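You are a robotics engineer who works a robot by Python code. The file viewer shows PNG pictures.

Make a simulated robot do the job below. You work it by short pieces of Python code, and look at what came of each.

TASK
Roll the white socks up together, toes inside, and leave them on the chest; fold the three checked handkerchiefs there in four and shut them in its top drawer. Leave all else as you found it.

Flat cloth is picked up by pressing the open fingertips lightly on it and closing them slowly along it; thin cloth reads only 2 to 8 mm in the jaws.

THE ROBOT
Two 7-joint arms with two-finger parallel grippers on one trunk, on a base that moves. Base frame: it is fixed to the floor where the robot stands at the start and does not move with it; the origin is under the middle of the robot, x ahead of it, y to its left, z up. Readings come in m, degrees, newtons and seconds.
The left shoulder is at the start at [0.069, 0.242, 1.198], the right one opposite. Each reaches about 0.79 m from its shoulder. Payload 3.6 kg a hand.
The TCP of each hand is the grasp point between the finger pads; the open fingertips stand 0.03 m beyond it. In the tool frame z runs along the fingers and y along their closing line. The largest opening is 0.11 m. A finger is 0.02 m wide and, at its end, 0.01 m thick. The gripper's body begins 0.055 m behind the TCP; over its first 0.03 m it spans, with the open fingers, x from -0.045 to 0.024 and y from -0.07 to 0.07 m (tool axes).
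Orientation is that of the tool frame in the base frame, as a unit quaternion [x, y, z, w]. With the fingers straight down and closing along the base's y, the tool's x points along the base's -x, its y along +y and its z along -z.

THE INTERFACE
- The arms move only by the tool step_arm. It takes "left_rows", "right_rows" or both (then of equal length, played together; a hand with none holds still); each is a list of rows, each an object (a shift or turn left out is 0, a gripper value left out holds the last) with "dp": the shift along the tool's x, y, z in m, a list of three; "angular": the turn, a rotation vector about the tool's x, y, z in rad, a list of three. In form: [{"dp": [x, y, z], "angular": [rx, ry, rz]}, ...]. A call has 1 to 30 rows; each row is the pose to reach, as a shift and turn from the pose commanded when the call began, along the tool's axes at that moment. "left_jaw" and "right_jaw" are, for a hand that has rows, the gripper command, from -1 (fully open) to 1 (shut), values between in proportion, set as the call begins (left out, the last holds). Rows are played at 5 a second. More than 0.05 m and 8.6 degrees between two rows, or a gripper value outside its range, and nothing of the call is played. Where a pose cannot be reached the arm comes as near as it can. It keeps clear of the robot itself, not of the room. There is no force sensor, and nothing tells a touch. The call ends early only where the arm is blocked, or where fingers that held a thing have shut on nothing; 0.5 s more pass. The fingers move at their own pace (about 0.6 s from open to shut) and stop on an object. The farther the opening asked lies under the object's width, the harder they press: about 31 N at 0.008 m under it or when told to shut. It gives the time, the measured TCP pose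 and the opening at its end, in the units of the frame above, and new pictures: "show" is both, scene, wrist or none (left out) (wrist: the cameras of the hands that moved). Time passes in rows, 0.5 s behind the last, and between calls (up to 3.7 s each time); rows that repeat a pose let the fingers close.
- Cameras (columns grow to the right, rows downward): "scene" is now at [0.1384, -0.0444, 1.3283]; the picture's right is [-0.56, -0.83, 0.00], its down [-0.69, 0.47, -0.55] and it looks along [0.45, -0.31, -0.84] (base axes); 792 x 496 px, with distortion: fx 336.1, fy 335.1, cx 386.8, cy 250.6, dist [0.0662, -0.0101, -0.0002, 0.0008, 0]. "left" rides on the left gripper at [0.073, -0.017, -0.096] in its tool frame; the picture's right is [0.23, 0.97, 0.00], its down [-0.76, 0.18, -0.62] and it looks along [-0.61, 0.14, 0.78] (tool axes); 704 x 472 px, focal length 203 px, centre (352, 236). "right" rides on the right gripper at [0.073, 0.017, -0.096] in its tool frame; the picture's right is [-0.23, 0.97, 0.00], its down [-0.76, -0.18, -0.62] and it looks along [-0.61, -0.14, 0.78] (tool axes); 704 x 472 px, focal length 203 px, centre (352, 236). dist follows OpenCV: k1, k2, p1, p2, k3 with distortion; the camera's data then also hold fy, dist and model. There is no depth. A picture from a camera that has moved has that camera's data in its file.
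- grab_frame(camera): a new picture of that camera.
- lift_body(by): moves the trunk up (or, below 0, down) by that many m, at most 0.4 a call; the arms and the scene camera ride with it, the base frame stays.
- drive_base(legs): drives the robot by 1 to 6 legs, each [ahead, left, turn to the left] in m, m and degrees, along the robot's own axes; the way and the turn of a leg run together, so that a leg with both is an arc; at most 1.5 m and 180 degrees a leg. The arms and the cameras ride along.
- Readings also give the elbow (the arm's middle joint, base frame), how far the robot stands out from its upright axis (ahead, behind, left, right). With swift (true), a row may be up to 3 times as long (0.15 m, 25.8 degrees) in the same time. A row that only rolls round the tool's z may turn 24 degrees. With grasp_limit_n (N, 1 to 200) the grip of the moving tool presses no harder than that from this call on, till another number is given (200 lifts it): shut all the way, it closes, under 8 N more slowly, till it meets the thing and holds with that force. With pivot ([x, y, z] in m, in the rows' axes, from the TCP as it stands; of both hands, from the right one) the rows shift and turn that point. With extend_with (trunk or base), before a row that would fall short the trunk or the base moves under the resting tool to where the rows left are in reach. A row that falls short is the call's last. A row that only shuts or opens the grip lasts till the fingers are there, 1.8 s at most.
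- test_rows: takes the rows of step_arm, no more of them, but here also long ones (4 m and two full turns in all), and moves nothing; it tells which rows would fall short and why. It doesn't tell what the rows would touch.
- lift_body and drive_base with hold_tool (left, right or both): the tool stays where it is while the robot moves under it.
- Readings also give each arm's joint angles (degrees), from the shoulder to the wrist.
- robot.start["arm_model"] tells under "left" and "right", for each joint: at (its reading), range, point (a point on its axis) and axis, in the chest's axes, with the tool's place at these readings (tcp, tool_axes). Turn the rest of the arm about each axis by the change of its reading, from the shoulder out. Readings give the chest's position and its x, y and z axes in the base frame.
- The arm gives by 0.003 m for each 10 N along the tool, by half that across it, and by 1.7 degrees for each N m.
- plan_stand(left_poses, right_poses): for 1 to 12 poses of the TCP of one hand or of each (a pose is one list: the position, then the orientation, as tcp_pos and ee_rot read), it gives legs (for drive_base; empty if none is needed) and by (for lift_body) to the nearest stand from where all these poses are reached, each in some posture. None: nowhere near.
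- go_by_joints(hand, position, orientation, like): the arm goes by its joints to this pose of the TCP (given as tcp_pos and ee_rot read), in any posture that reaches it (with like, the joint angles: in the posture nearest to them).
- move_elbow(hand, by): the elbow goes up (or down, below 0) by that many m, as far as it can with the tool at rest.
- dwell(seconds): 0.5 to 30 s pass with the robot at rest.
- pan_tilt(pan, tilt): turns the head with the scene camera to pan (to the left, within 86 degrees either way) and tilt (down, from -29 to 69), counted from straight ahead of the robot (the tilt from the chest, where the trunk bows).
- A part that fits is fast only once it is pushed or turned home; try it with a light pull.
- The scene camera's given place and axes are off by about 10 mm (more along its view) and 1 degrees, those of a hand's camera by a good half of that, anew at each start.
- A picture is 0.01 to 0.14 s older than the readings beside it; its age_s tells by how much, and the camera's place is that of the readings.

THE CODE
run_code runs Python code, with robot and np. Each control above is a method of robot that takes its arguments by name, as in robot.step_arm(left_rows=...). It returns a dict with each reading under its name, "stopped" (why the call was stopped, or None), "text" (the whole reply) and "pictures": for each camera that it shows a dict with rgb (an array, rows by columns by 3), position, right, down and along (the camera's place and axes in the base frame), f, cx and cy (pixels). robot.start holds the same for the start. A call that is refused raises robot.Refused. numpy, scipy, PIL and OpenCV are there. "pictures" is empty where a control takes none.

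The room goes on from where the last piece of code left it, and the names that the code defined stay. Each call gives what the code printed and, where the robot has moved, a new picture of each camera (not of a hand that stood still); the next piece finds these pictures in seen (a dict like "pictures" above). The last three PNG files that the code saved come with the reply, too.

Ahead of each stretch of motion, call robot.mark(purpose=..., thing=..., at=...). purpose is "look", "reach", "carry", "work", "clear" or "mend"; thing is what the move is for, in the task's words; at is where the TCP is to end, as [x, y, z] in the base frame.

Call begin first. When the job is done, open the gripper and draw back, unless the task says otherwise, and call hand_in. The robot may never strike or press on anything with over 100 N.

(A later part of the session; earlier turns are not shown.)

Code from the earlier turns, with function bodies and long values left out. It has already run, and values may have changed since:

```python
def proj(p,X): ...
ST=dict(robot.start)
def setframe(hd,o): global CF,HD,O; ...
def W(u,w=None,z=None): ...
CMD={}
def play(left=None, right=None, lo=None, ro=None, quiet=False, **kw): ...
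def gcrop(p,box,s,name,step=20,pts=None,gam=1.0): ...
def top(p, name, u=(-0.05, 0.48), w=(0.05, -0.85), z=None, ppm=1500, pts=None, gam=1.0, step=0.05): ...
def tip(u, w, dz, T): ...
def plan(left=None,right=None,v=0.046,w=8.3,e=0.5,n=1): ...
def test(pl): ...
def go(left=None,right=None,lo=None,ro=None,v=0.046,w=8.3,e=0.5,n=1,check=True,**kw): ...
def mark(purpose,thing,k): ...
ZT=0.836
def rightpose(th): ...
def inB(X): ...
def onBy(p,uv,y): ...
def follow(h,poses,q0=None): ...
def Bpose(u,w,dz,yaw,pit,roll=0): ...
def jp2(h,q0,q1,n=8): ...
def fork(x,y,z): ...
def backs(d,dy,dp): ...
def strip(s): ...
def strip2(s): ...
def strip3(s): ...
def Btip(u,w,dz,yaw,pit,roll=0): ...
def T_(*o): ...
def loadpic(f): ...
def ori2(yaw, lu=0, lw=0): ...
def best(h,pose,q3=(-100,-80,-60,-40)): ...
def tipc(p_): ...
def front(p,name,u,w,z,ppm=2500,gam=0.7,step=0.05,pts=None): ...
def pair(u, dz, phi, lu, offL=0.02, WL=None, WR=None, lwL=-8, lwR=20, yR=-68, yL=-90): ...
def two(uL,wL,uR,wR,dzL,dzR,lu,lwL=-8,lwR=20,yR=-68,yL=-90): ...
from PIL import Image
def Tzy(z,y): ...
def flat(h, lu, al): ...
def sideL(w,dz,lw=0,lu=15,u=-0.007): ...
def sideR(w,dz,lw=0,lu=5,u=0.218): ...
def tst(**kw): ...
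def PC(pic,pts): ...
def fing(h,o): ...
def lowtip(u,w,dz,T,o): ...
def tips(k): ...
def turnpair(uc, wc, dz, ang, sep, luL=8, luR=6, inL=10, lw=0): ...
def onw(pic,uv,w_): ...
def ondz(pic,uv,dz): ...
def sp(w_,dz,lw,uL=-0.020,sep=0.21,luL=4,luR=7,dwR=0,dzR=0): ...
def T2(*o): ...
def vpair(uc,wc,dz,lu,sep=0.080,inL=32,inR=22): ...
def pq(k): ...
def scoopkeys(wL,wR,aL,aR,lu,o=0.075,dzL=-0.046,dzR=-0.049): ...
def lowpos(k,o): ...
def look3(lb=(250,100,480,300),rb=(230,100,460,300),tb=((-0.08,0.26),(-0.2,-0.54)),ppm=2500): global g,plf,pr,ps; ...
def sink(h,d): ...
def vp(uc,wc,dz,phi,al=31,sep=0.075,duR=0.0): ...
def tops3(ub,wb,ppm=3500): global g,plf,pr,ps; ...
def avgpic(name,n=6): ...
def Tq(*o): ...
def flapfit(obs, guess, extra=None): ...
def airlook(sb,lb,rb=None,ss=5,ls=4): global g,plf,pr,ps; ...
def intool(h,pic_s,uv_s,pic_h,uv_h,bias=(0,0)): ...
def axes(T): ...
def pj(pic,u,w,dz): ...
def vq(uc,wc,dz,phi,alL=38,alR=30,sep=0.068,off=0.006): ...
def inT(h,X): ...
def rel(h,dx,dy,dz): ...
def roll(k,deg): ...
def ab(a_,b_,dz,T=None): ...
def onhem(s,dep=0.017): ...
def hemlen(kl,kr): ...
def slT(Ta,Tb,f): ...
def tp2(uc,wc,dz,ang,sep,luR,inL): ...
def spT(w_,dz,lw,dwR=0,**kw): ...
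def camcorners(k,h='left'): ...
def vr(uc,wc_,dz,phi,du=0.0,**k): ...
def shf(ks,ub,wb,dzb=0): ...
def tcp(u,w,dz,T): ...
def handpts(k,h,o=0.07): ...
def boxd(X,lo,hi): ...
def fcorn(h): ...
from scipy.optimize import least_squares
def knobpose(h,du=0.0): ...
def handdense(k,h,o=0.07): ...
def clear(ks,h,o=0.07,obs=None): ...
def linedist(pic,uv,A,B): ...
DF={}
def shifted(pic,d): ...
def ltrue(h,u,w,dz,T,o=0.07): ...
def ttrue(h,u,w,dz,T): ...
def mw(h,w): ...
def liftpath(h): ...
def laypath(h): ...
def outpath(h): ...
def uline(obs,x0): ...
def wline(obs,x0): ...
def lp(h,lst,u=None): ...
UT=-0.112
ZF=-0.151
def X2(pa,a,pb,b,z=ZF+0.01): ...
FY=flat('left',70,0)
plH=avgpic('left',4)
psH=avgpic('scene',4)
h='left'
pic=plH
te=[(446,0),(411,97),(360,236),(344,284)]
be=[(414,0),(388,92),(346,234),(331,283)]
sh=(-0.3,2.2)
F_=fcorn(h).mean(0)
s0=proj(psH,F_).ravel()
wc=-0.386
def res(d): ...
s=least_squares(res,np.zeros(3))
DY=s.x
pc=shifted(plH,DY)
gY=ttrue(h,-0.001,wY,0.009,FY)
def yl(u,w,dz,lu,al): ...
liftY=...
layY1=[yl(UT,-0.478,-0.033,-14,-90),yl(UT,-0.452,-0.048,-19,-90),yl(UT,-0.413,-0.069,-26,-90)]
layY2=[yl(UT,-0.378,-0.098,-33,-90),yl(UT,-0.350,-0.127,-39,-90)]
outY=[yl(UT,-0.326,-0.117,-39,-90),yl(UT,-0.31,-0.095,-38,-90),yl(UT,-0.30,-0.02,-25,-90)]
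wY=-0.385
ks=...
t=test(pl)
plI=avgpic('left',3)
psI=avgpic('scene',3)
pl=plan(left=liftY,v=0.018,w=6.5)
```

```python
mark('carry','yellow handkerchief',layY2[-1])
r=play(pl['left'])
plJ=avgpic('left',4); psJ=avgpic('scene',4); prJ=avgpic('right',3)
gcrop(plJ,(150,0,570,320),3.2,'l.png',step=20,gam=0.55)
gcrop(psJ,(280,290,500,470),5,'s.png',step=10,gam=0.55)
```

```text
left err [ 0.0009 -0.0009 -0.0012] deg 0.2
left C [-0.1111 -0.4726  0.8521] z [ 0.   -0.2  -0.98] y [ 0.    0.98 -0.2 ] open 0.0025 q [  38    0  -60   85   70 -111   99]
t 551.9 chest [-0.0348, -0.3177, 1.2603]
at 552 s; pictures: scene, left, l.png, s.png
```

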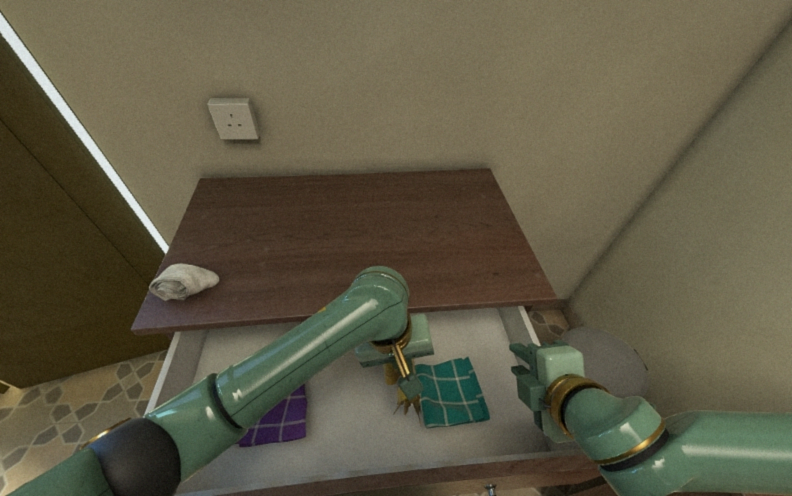

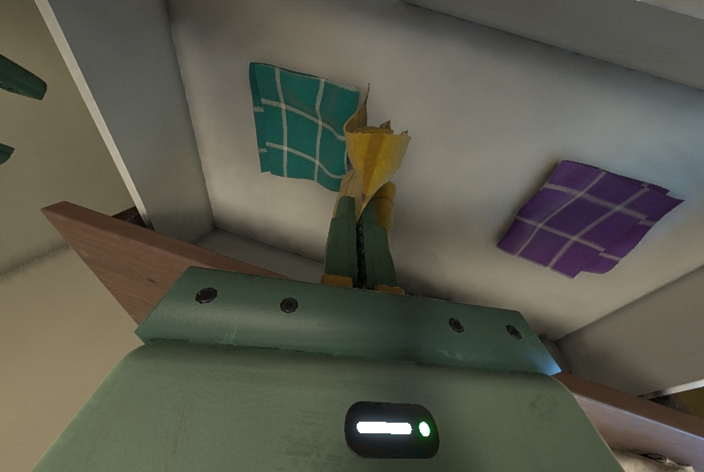

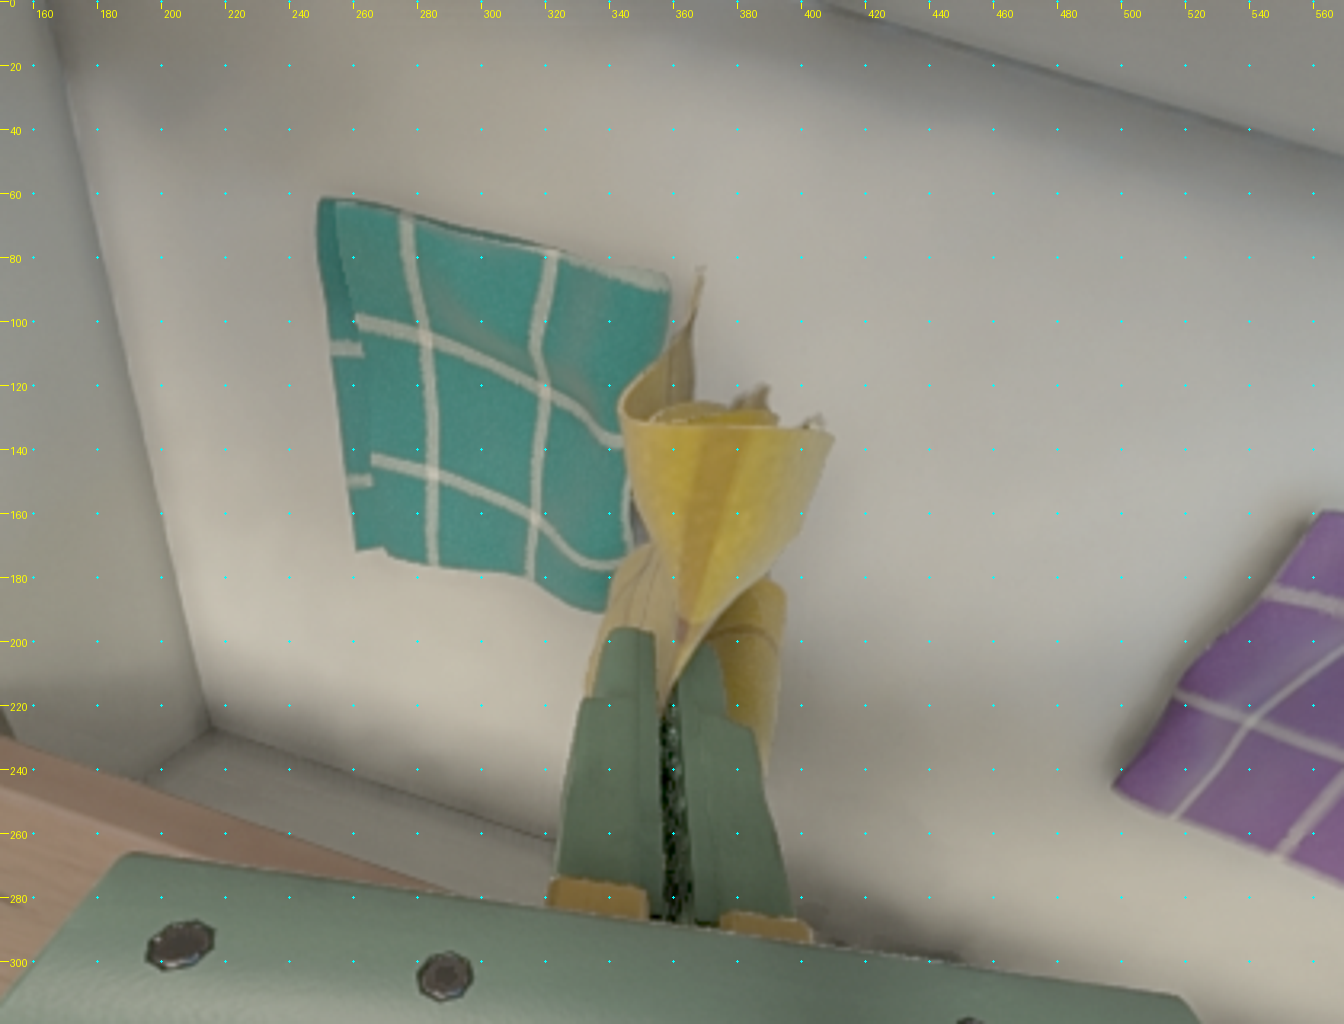

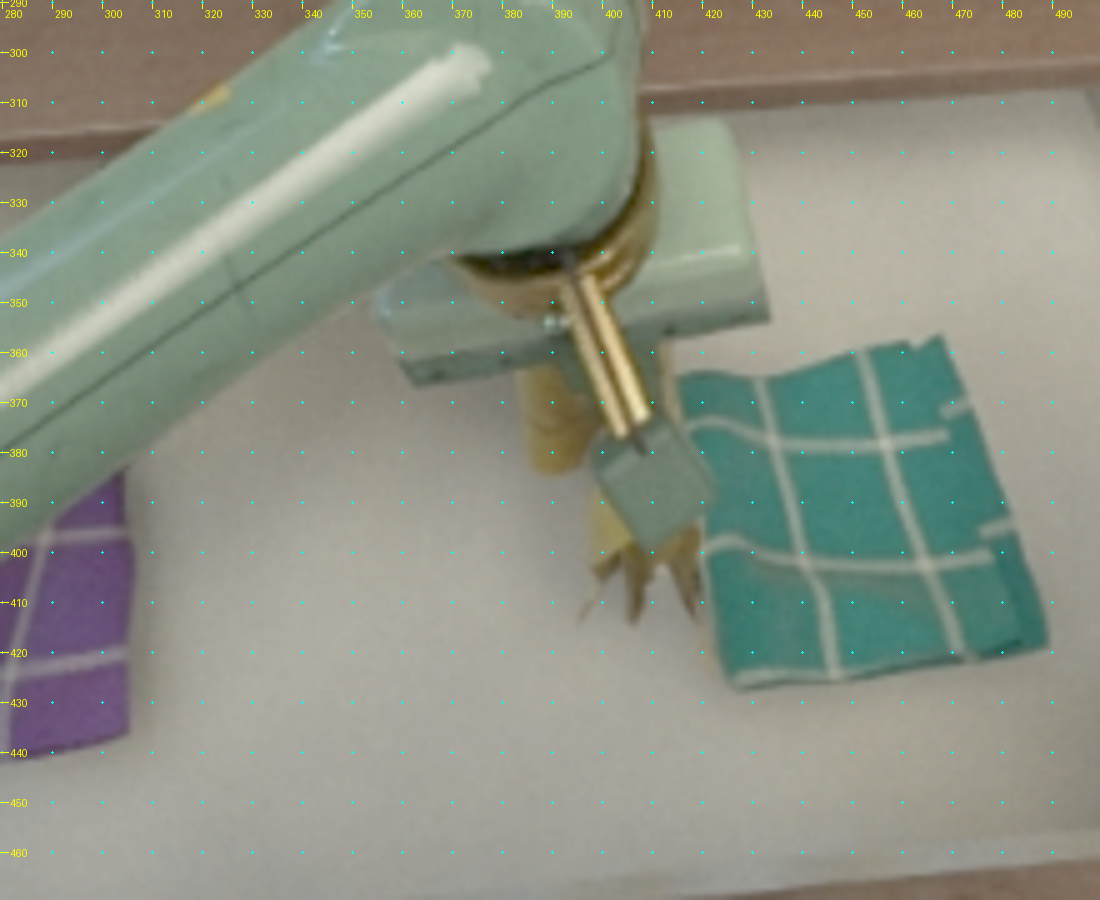

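```python
for a,b in (((368.5,83),(418.5,414)),((388,120),(406,414.5)),((405,129),(395.5,414)),((390,182),(390,384))):
    print(Tq((plJ,a),(psJ,b)))
print(tips(CMD['left']), pj(plJ,0,-0.798,-0.021), pj(plJ,0.105,-0.741,-0.151))
gcrop(plJ,(320,70,430,250),6,'l.png',step=10,gam=0.55)
Image.fromarray((255*(prJ['rgb']/255.)**0.7).astype(np.uint8)).resize((1408,944),Image.BICUBIC).save('r.png')
```

```text
(array([-0.182, -0.493, -0.036]), array([1.8, 0.6]))
(array([-0.16 , -0.479, -0.111]), array([2.4, 1.2]))
(array([-0.157, -0.46 , -0.111]), array([2., 1.]))
(array([-0.109, -0.456, -0.095]), array([0.5, 0.3]))
[-0.112 -0.478 -0.012] [[ 59.9 204.5]] [[212.9 229.5]]
at 552 s; pictures: l.png, r.png
```

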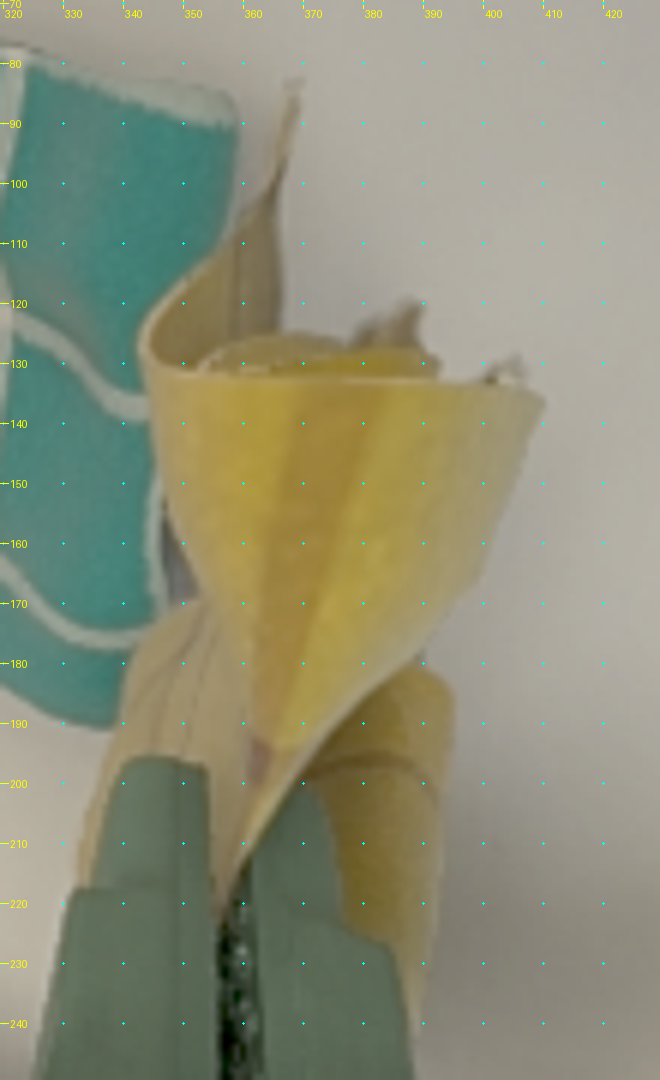

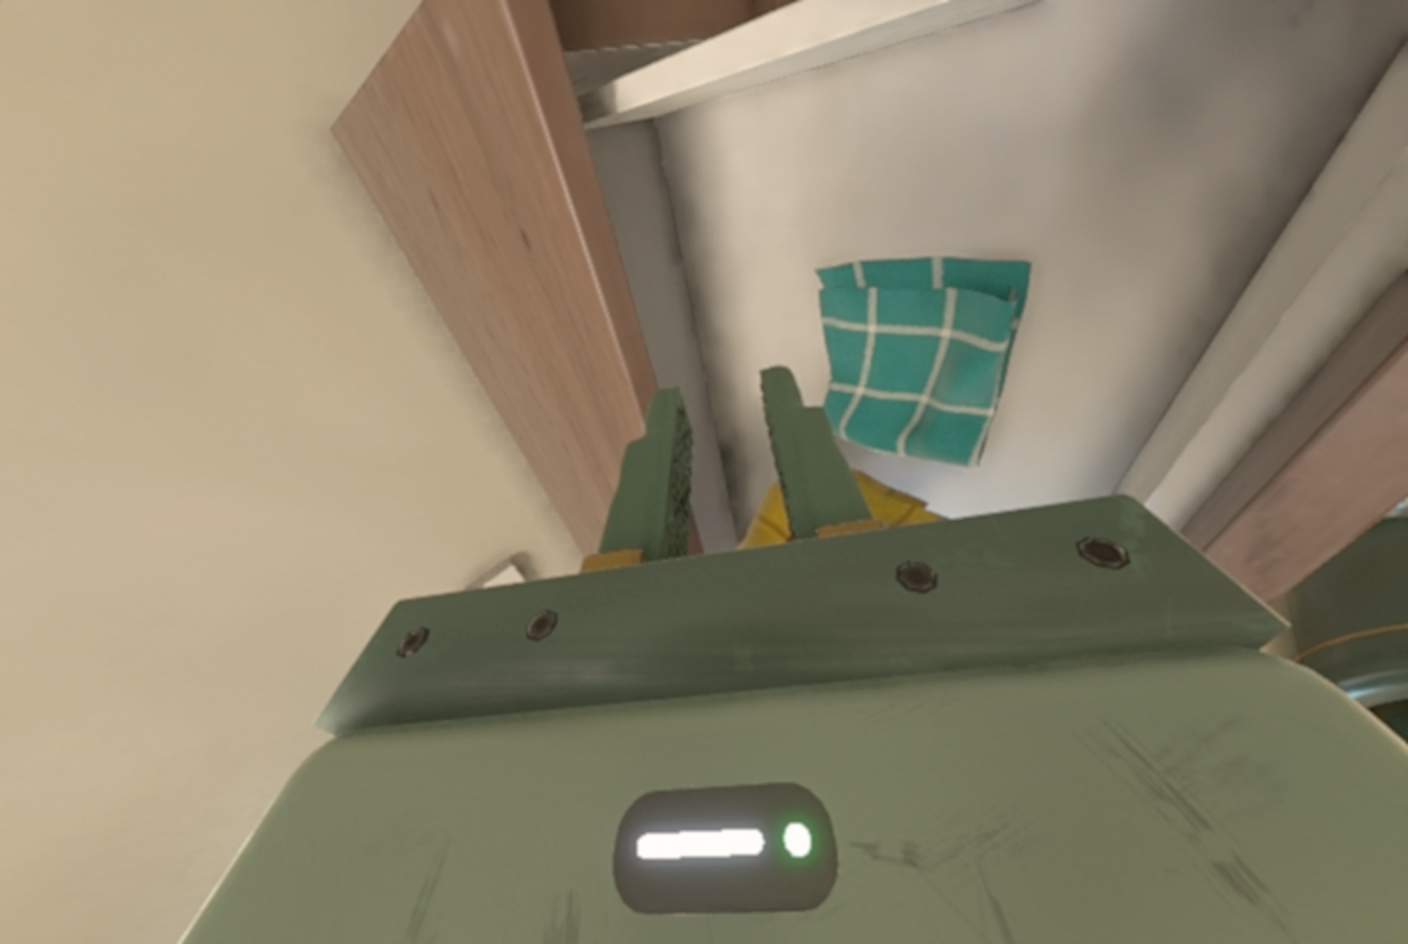

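```python
layY1=[yl(UT,-0.474,-0.032,-13,-90),yl(UT,-0.464,-0.047,-15,-90),yl(UT,-0.438,-0.059,-21,-90),yl(UT,-0.405,-0.076,-28,-90)]
pl=plan(left=layY1,v=0.011,w=4); t=test(pl); print(len(pl['left']),t); assert t.startswith('every row')
r=play(pl['left'])
plK=avgpic('left',4); psK=avgpic('scene',4); prK=avgpic('right',3)
gcrop(plK,(150,0,570,320),3.2,'l.png',step=20,gam=0.55)
gcrop(psK,(280,290,500,470),5,'s.png',step=10,gam=0.55)
gcrop(prK,(340,110,560,290),5,'r.png',step=20,gam=0.6)
```

```text
14 every row is in reach
left err [ 0.0005 -0.0002 -0.0006] deg 0.1
left C [-0.1115 -0.3911  0.7859] z [ 0.   -0.47 -0.88] y [-0.    0.88 -0.47] open 0.0025 q [ 27  16 -53  88  70 -81  69]
t 555.7 chest [-0.0349, -0.3175, 1.2603]
at 556 s; pictures: scene, left, l.png, s.png, r.png
```

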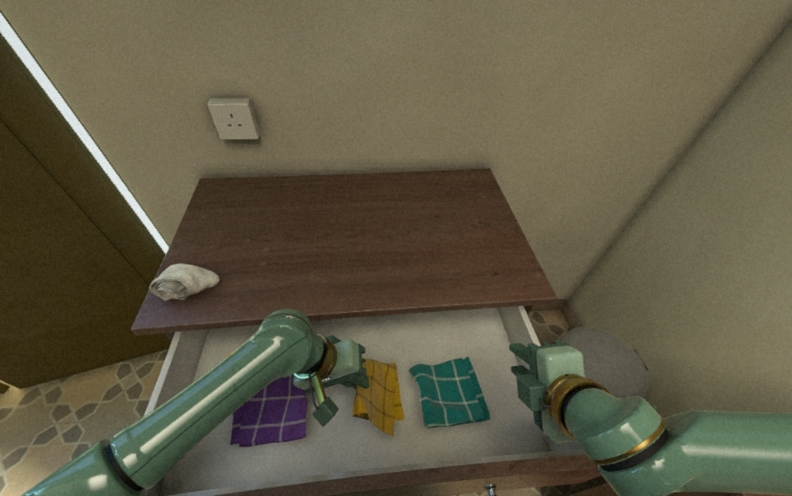

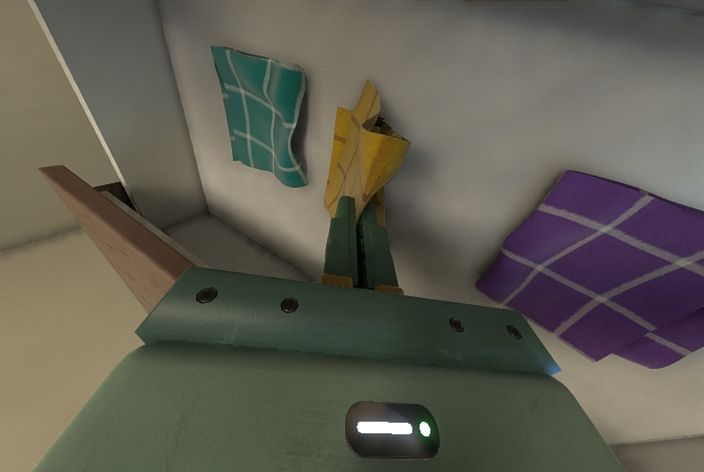

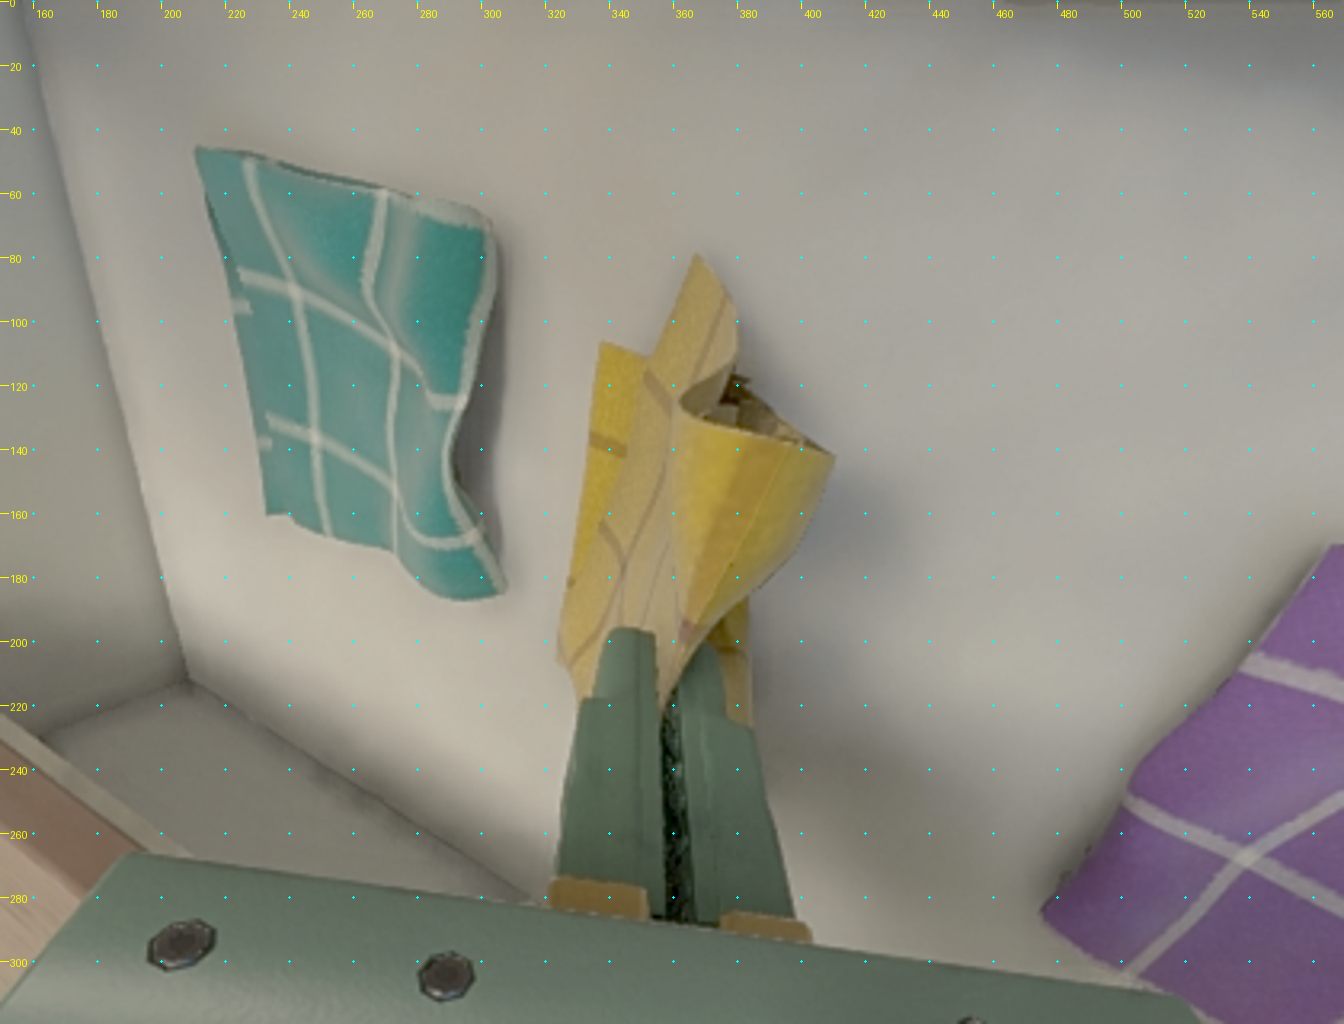

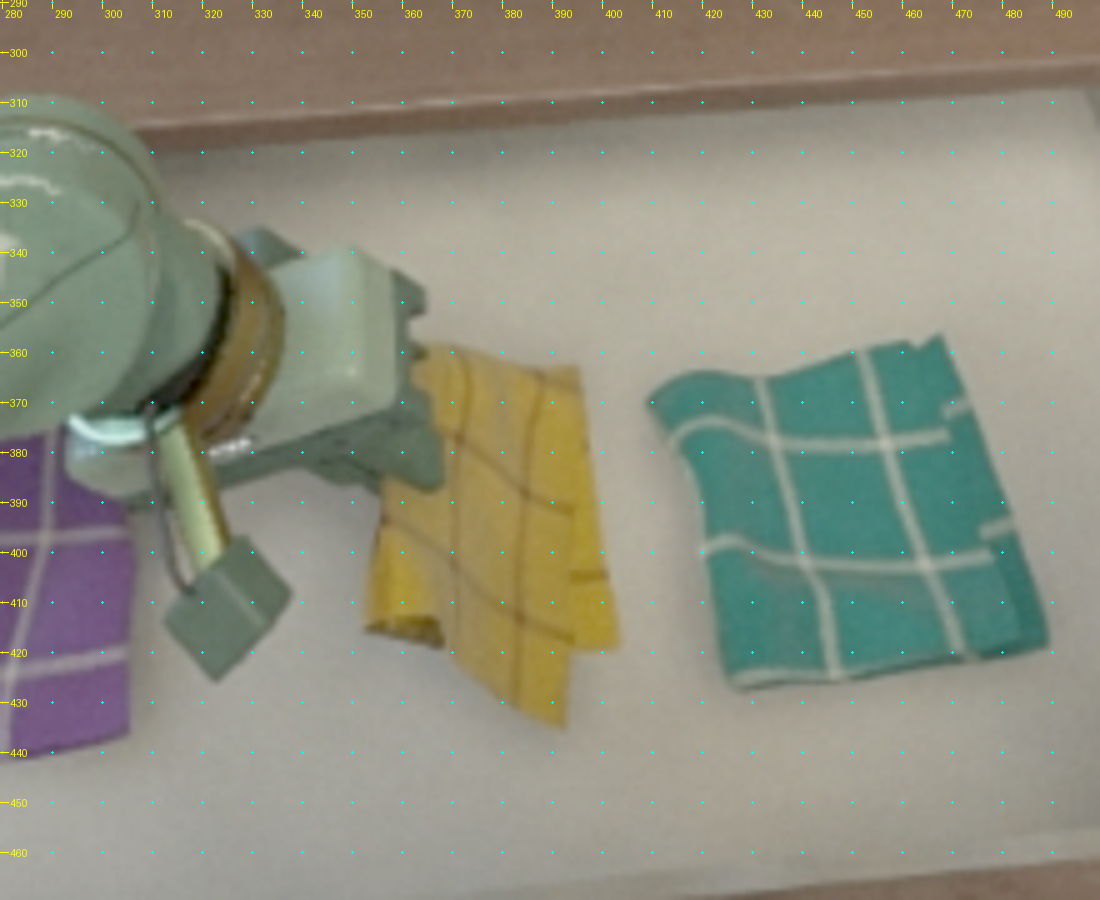

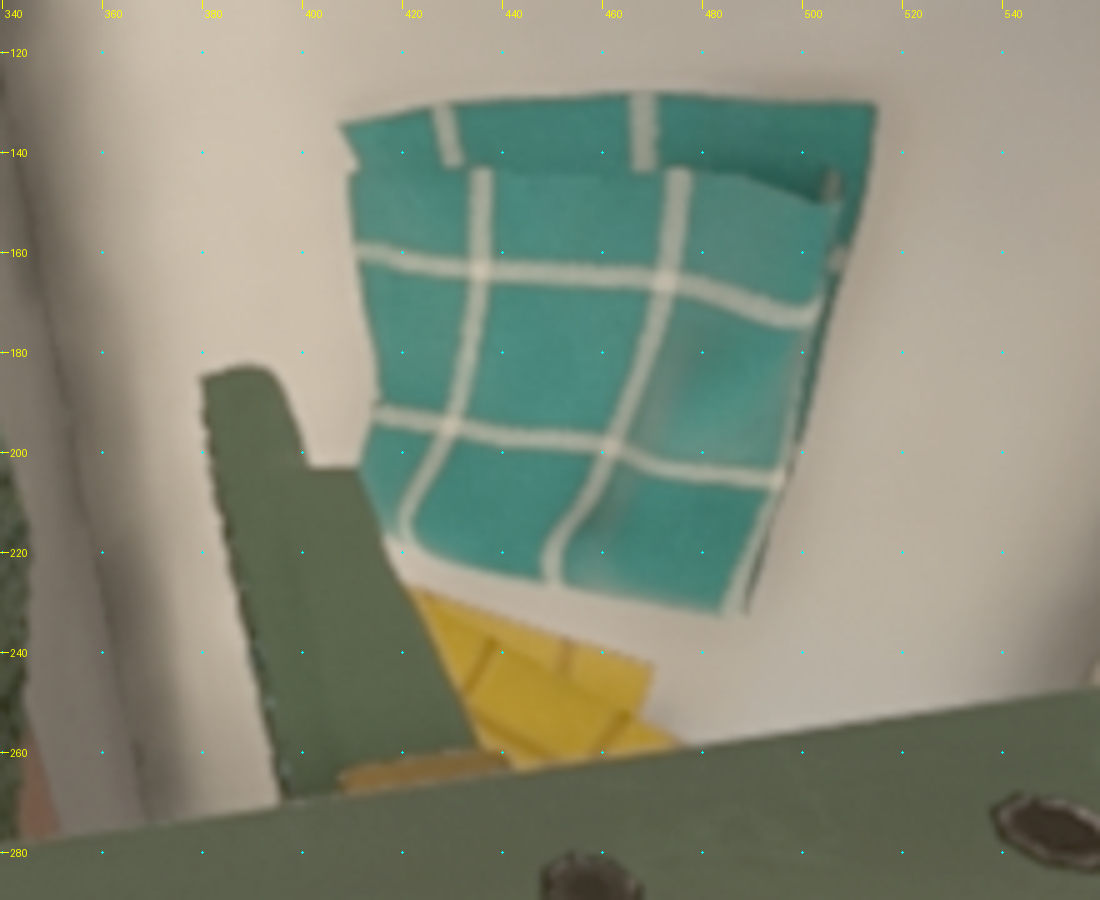

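```python
layY2=[yl(UT,-0.372,-0.101,-34,-90),yl(UT,-0.349,-0.127,-39,-90)]
pl=plan(left=layY2,v=0.010,w=4); t=test(pl); print(len(pl['left']),t); assert t.startswith('every row')
PB=((-0.18,-0.295,-0.151),(-0.04,-0.14,-0.128))
print(clear(pl['left'],'left',0.003),min(boxd(handdense(k,'left',0.026),*PB) for k in pl['left']))
r=play(pl['left'])
plL=avgpic('left',4); psL=avgpic('scene',6)
gcrop(plL,(150,0,570,320),3.2,'l.png',step=20,gam=0.55)
top(psL,'t.png',(-0.22,0.0),(-0.26,-0.54),ZT+ZF+0.008,4000,gam=0.6,step=0.02)
```

```text
11 every row is in reach
{'panel': (0.024, 10), 'wl': (0.124, 10), 'wr': (0.324, 0), 'slab': (0.064, 8), 'floor': (0.016, 10)} 0.012030301221618665
left err [ 0.0003 -0.0007 -0.001 ] deg 0.4
left C [-0.1117 -0.3308  0.7313] z [-0.   -0.62 -0.78] y [ 0.    0.78 -0.62] open 0.0025 q [ 21  22 -46  77  83 -66  38]
t 558.2 chest [-0.0349, -0.3175, 1.2603]
at 558 s; pictures: scene, left, l.png, t.png
```

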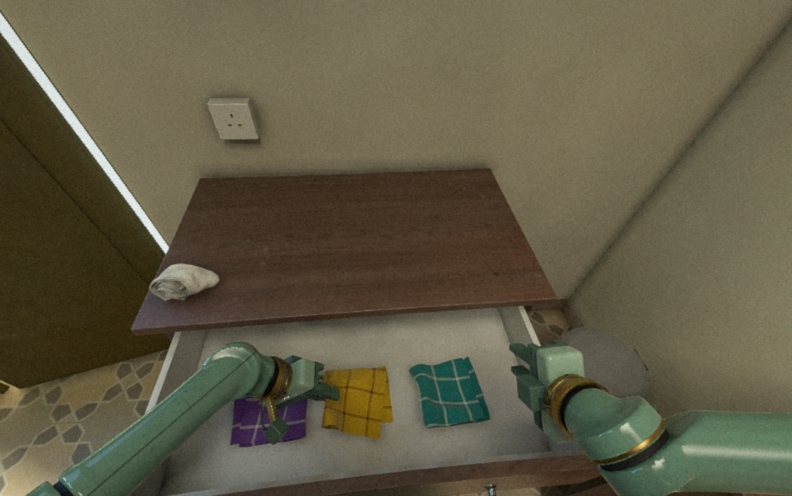

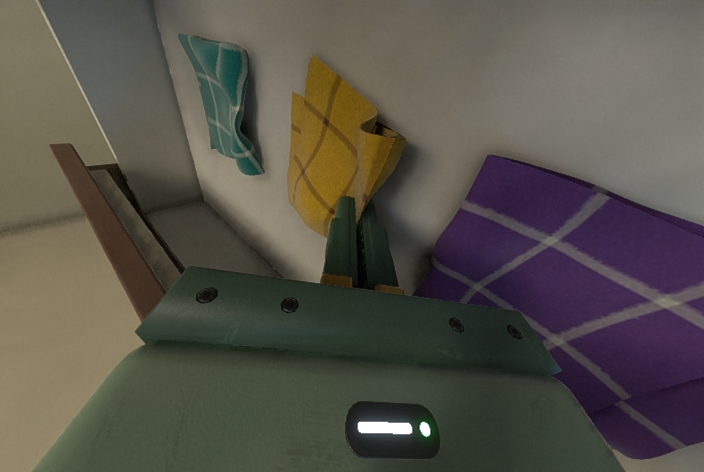

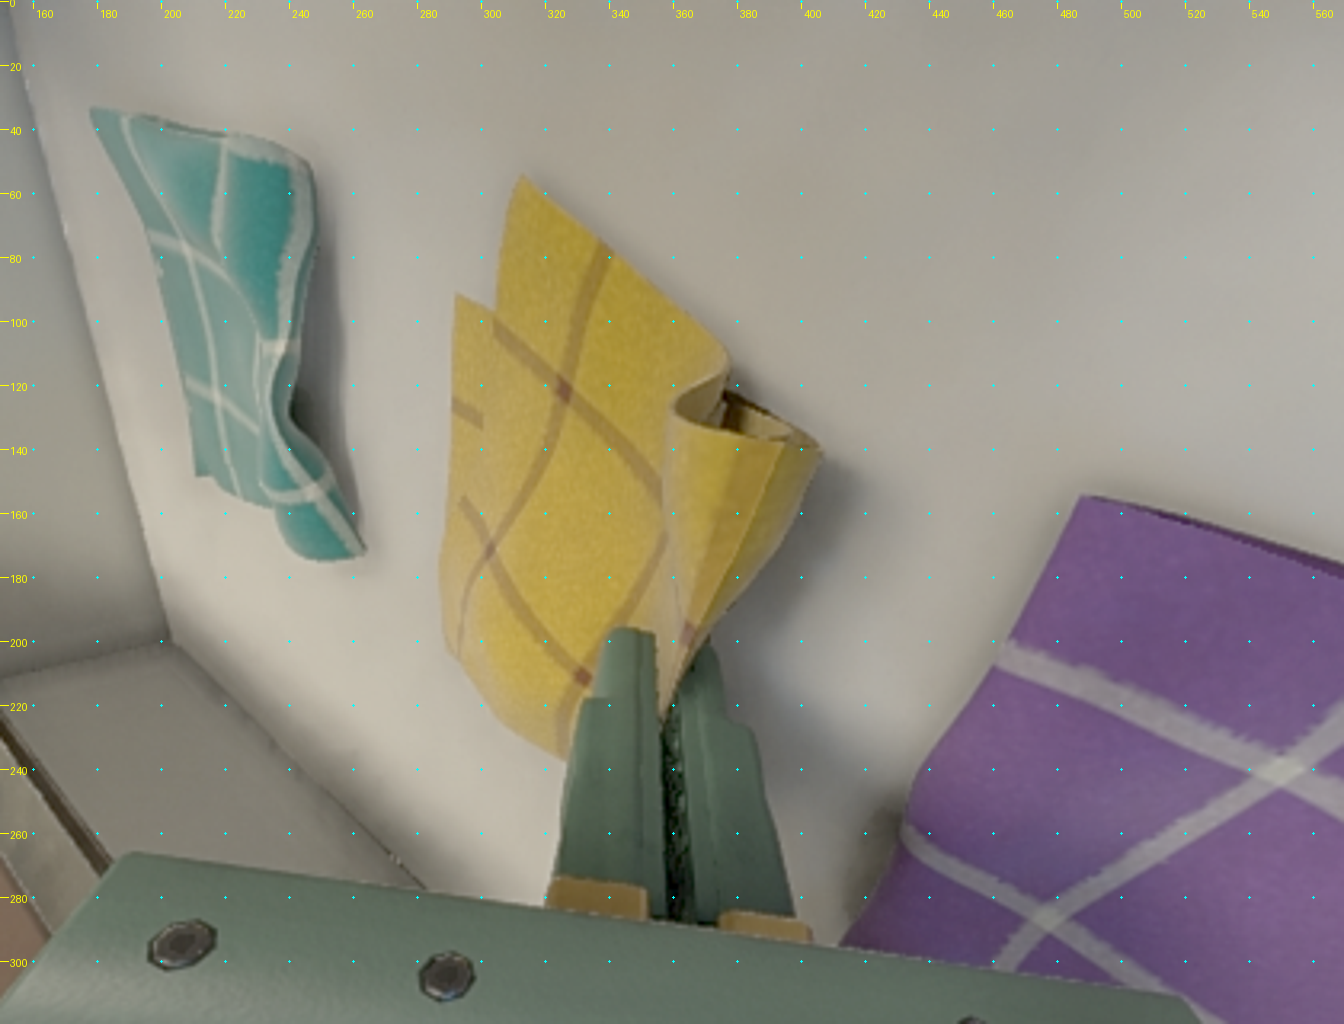

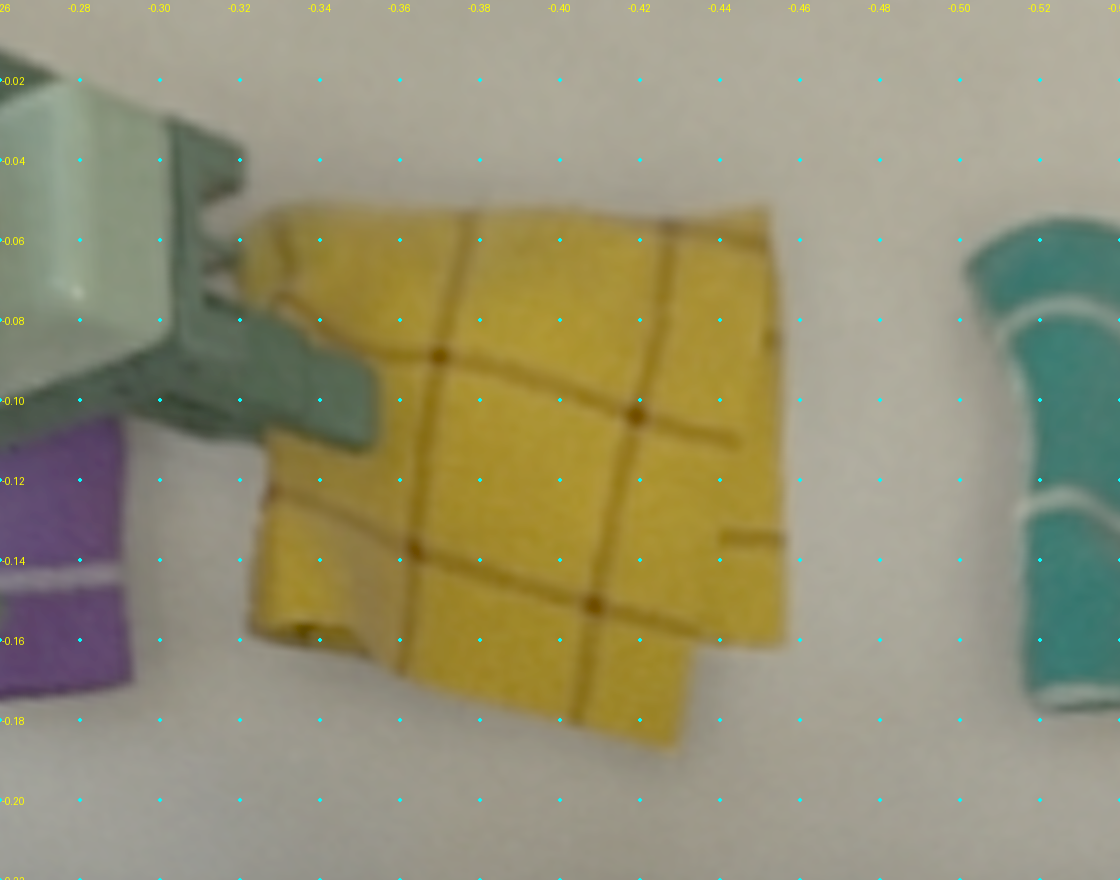

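```python
k1=[yl(UT,-0.348,-0.123,-39,-90)]
ko=[yl(UT,-0.328,-0.114,-39,-90),yl(UT,-0.311,-0.092,-38,-90),yl(UT,-0.305,-0.07,-34,-90)]
pa=plan(left=k1+ko,v=0.011,w=4); print(test(pa),clear(pa['left'],'left',0.026),min(boxd(handdense(k,'left',0.026),*PB) for k in pa['left']))
mark('clear','yellow handkerchief',ko[-1])
r=play(k1*2,lo=0.026,quiet=True); print(ST['left_opening'])
r=go(left=ko,v=0.012,w=4)
plM=avgpic('left',6); psM=avgpic('scene',8)
gcrop(plM,(190,0,460,260),3.8,'l.png',step=20,gam=0.55)
top(psM,'t.png',(-0.22,0.0),(-0.26,-0.54),ZT+ZF+0.008,4000,gam=0.6,step=0.02)
top(plM,'t2.png',(-0.22,0.0),(-0.26,-0.54),ZT+ZF+0.008,4000,gam=0.6,step=0.02)
```

```text
every row is in reach {'panel': (0.025, 0), 'wl': (0.115, 3), 'wr': (0.372, 0), 'slab': (0.064, 3), 'floor': (0.013, 0)} 0.010217156933750398
0.0255
left err [-0.0007 -0.0006 -0.0007] deg 0.4
left C [-0.1127 -0.2889  0.7902] z [ 0.01 -0.56 -0.83] y [-0.    0.83 -0.56] open 0.0255 q [ 22  32 -46  94  84 -74  54]
t 560.8 chest [-0.0349, -0.3175, 1.2603]
at 561 s; pictures: scene, left, l.png, t.png, t2.png
```

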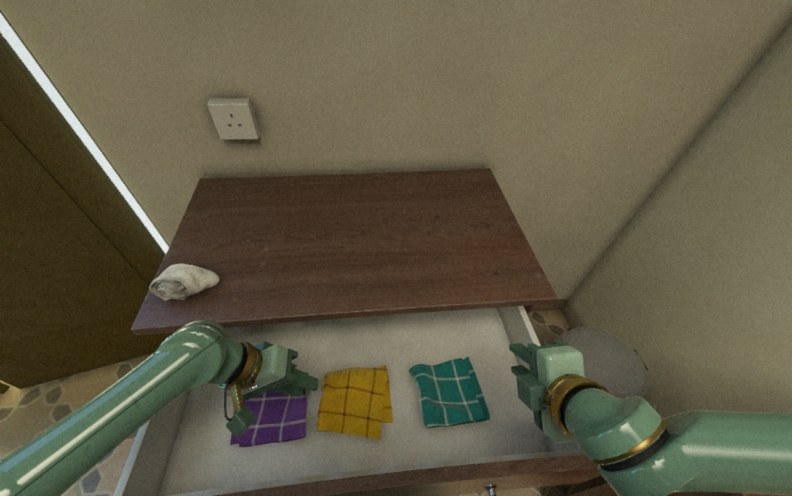

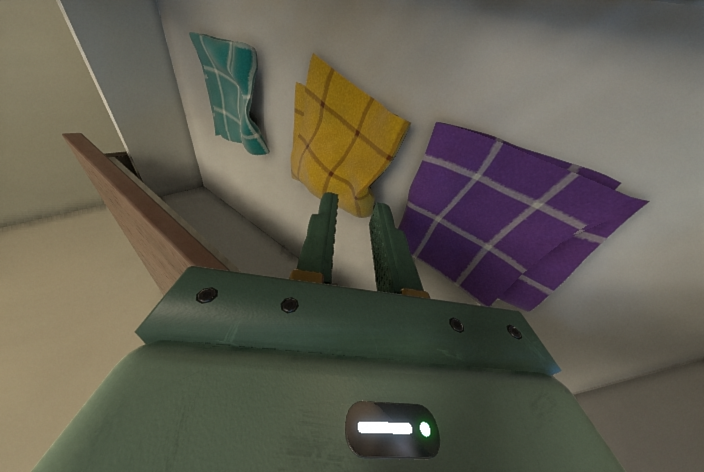

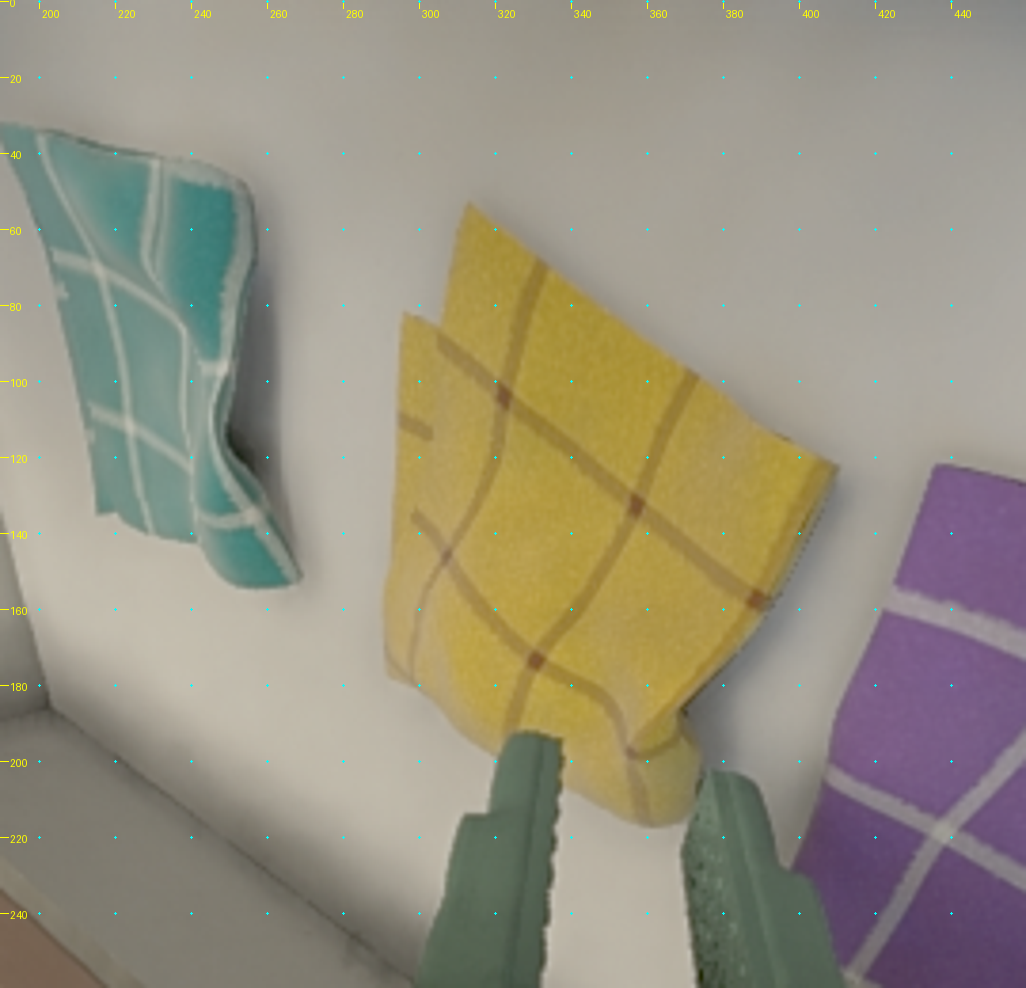

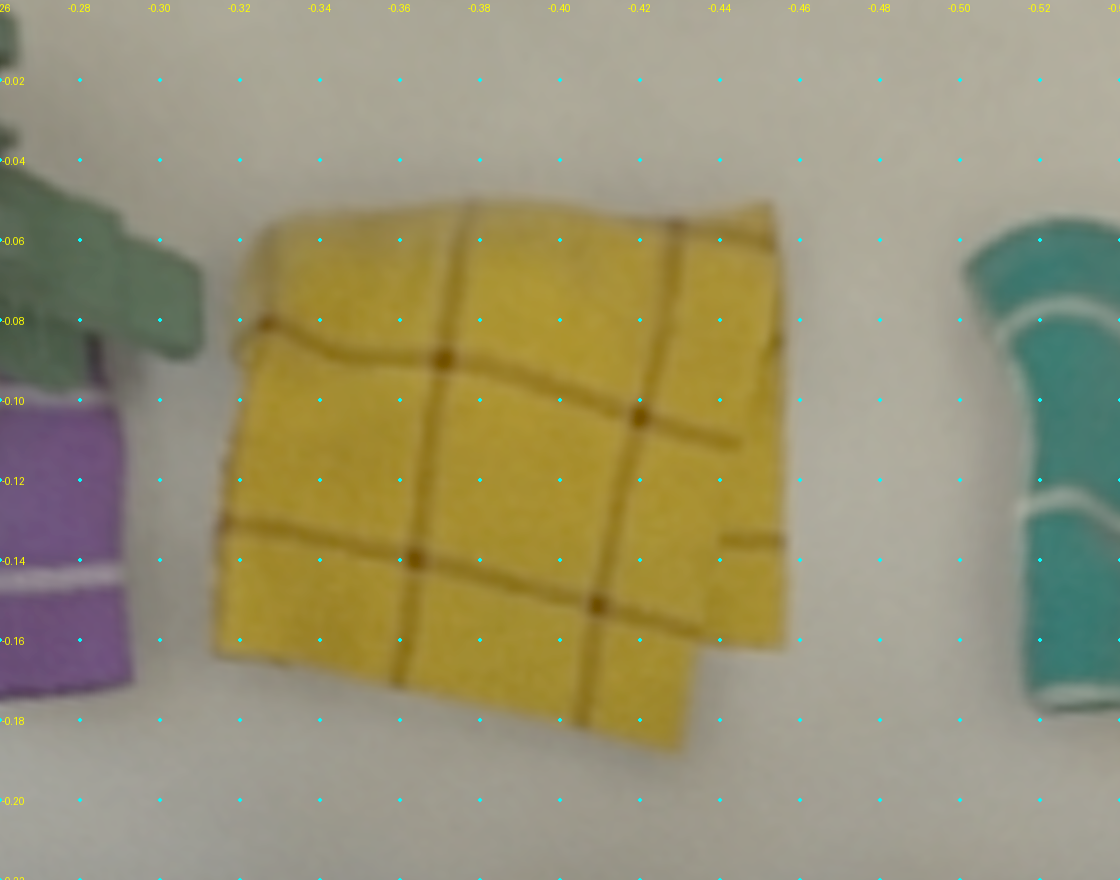

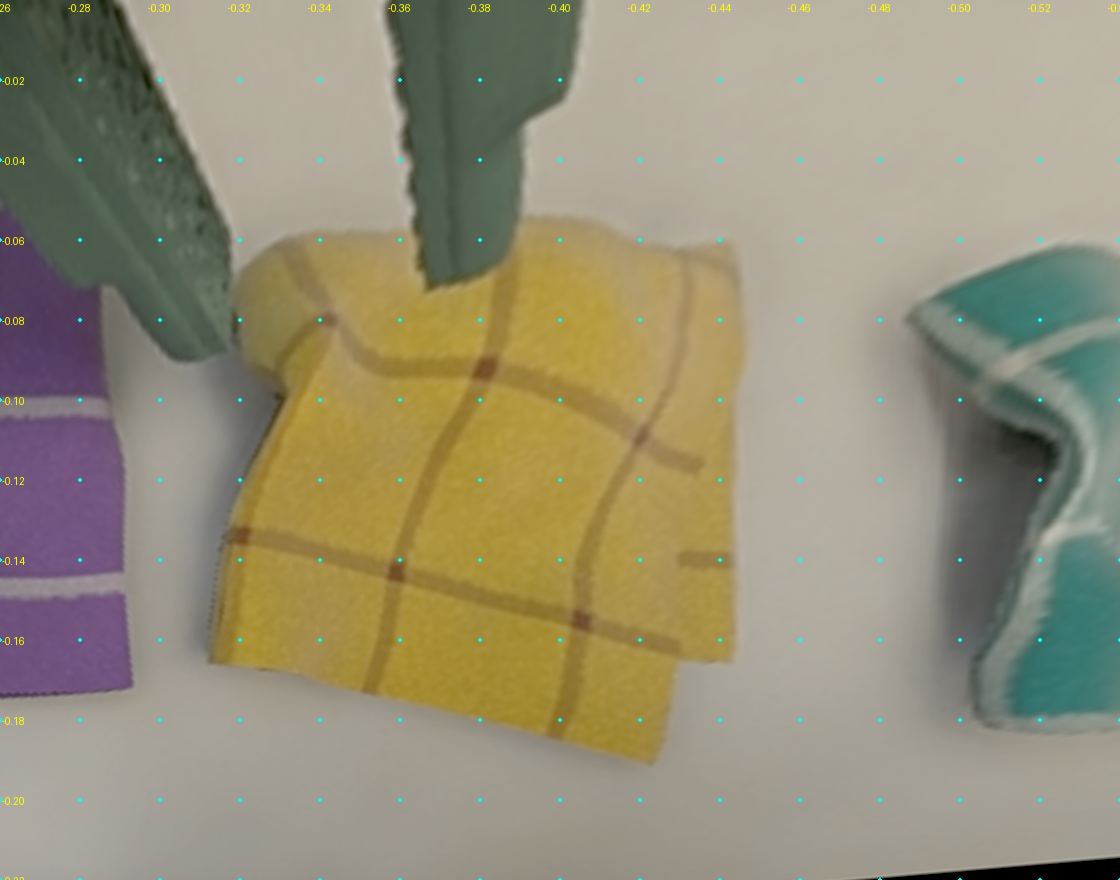

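```python
def edgetip(u,w,dz,T):
    # pose whose lowest fingertip edge (tool -x side) is at u,w,dz
    p,_=tip(u,w,dz,T); return (p+0.009*T[:,0],T)
for lu,lw in ((-20,0),(-24,0),(-28,0),(-24,-8)):
    TS=ori2(0,lu,lw)
    ks=[edgetip(-0.15,-0.36,-0.075,slT(CMD['left'][1],TS,0.6)),edgetip(-0.179,-0.415,-0.12,TS),edgetip(-0.179,-0.415,-0.15,TS),edgetip(-0.159,-0.433,-0.15,TS),edgetip(-0.15,-0.433,-0.10,TS)]
    pl=plan(left=ks,v=0.02,w=6); print(lu,lw,len(pl['left']),test(pl)[:200],clear(pl['left'],'left',0.0))
```

```text
-20 0 24 every row is in reach {'panel': (0.016, 16), 'wl': (0.127, 0), 'wr': (0.235, 19), 'slab': (0.057, 19), 'floor': (0.0, 16)}
-24 0 24 every row is in reach {'panel': (0.026, 16), 'wl': (0.127, 0), 'wr': (0.235, 19), 'slab': (0.044, 19), 'floor': (0.0, 17)}
-28 0 24 every row is in reach {'panel': (0.037, 16), 'wl': (0.127, 0), 'wr': (0.235, 20), 'slab': (0.03, 19), 'floor': (0.0, 17)}
-24 -8 23 every row is in reach {'panel': (0.025, 15), 'wl': (0.127, 0), 'wr': (0.247, 18), 'slab': (0.044, 18), 'floor': (0.0, 15)}
at 561 s; pictures: scene
```

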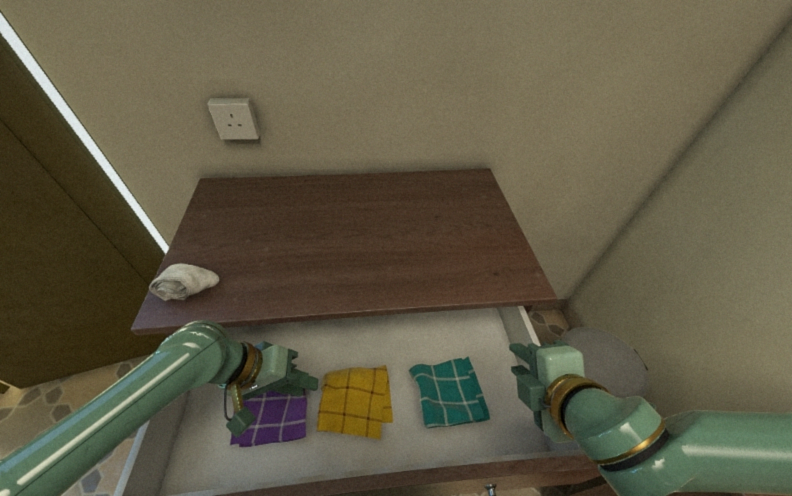

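```python
TS=ori2(0,-24,0)
ks=[edgetip(-0.15,-0.36,-0.078,slT(CMD['left'][1],TS,0.6)),edgetip(-0.175,-0.408,-0.11,TS),edgetip(-0.178,-0.415,-0.132,TS)]
mark('mend','yellow handkerchief corner',edgetip(-0.159,-0.433,-0.148,TS))
r=go(left=ks,lo=0.0,v=0.02,w=6)
plN=avgpic('left',6); psN=avgpic('scene',4)
e=np.array([CMD['left'][0]+CMD['left'][1]@np.array([x_,y_,0.03]) for x_ in (-0.009,0.009) for y_ in (-0.01,0.01)])
gcrop(plN,(230,110,520,300),4.5,'l.png',step=10,gam=0.55,pts=list(proj(plN,e)))
gcrop(psN,(290,330,450,460),6,'s.png',step=10,gam=0.6,pts=list(proj(psN,e)))
top(plN,'t.png',(-0.23,-0.03),(-0.28,-0.52),ZT+ZF+0.003,4000,gam=0.6,step=0.02,pts=[(-0.188,-0.431),(-0.162,-0.456),(-0.164,-0.314)])
```

```text
left err [ 0.0004 -0.0007 -0.0008] deg 0.2
left C [-0.1736 -0.4157  0.7343] z [-0.41  0.   -0.91] y [ 0.  1. -0.] open 0.0 q [  40   -2  -71   57   88 -107   88]
t 563.6 chest [-0.0349, -0.3177, 1.2603]
at 564 s; pictures: scene, left, l.png, s.png, t.png
```

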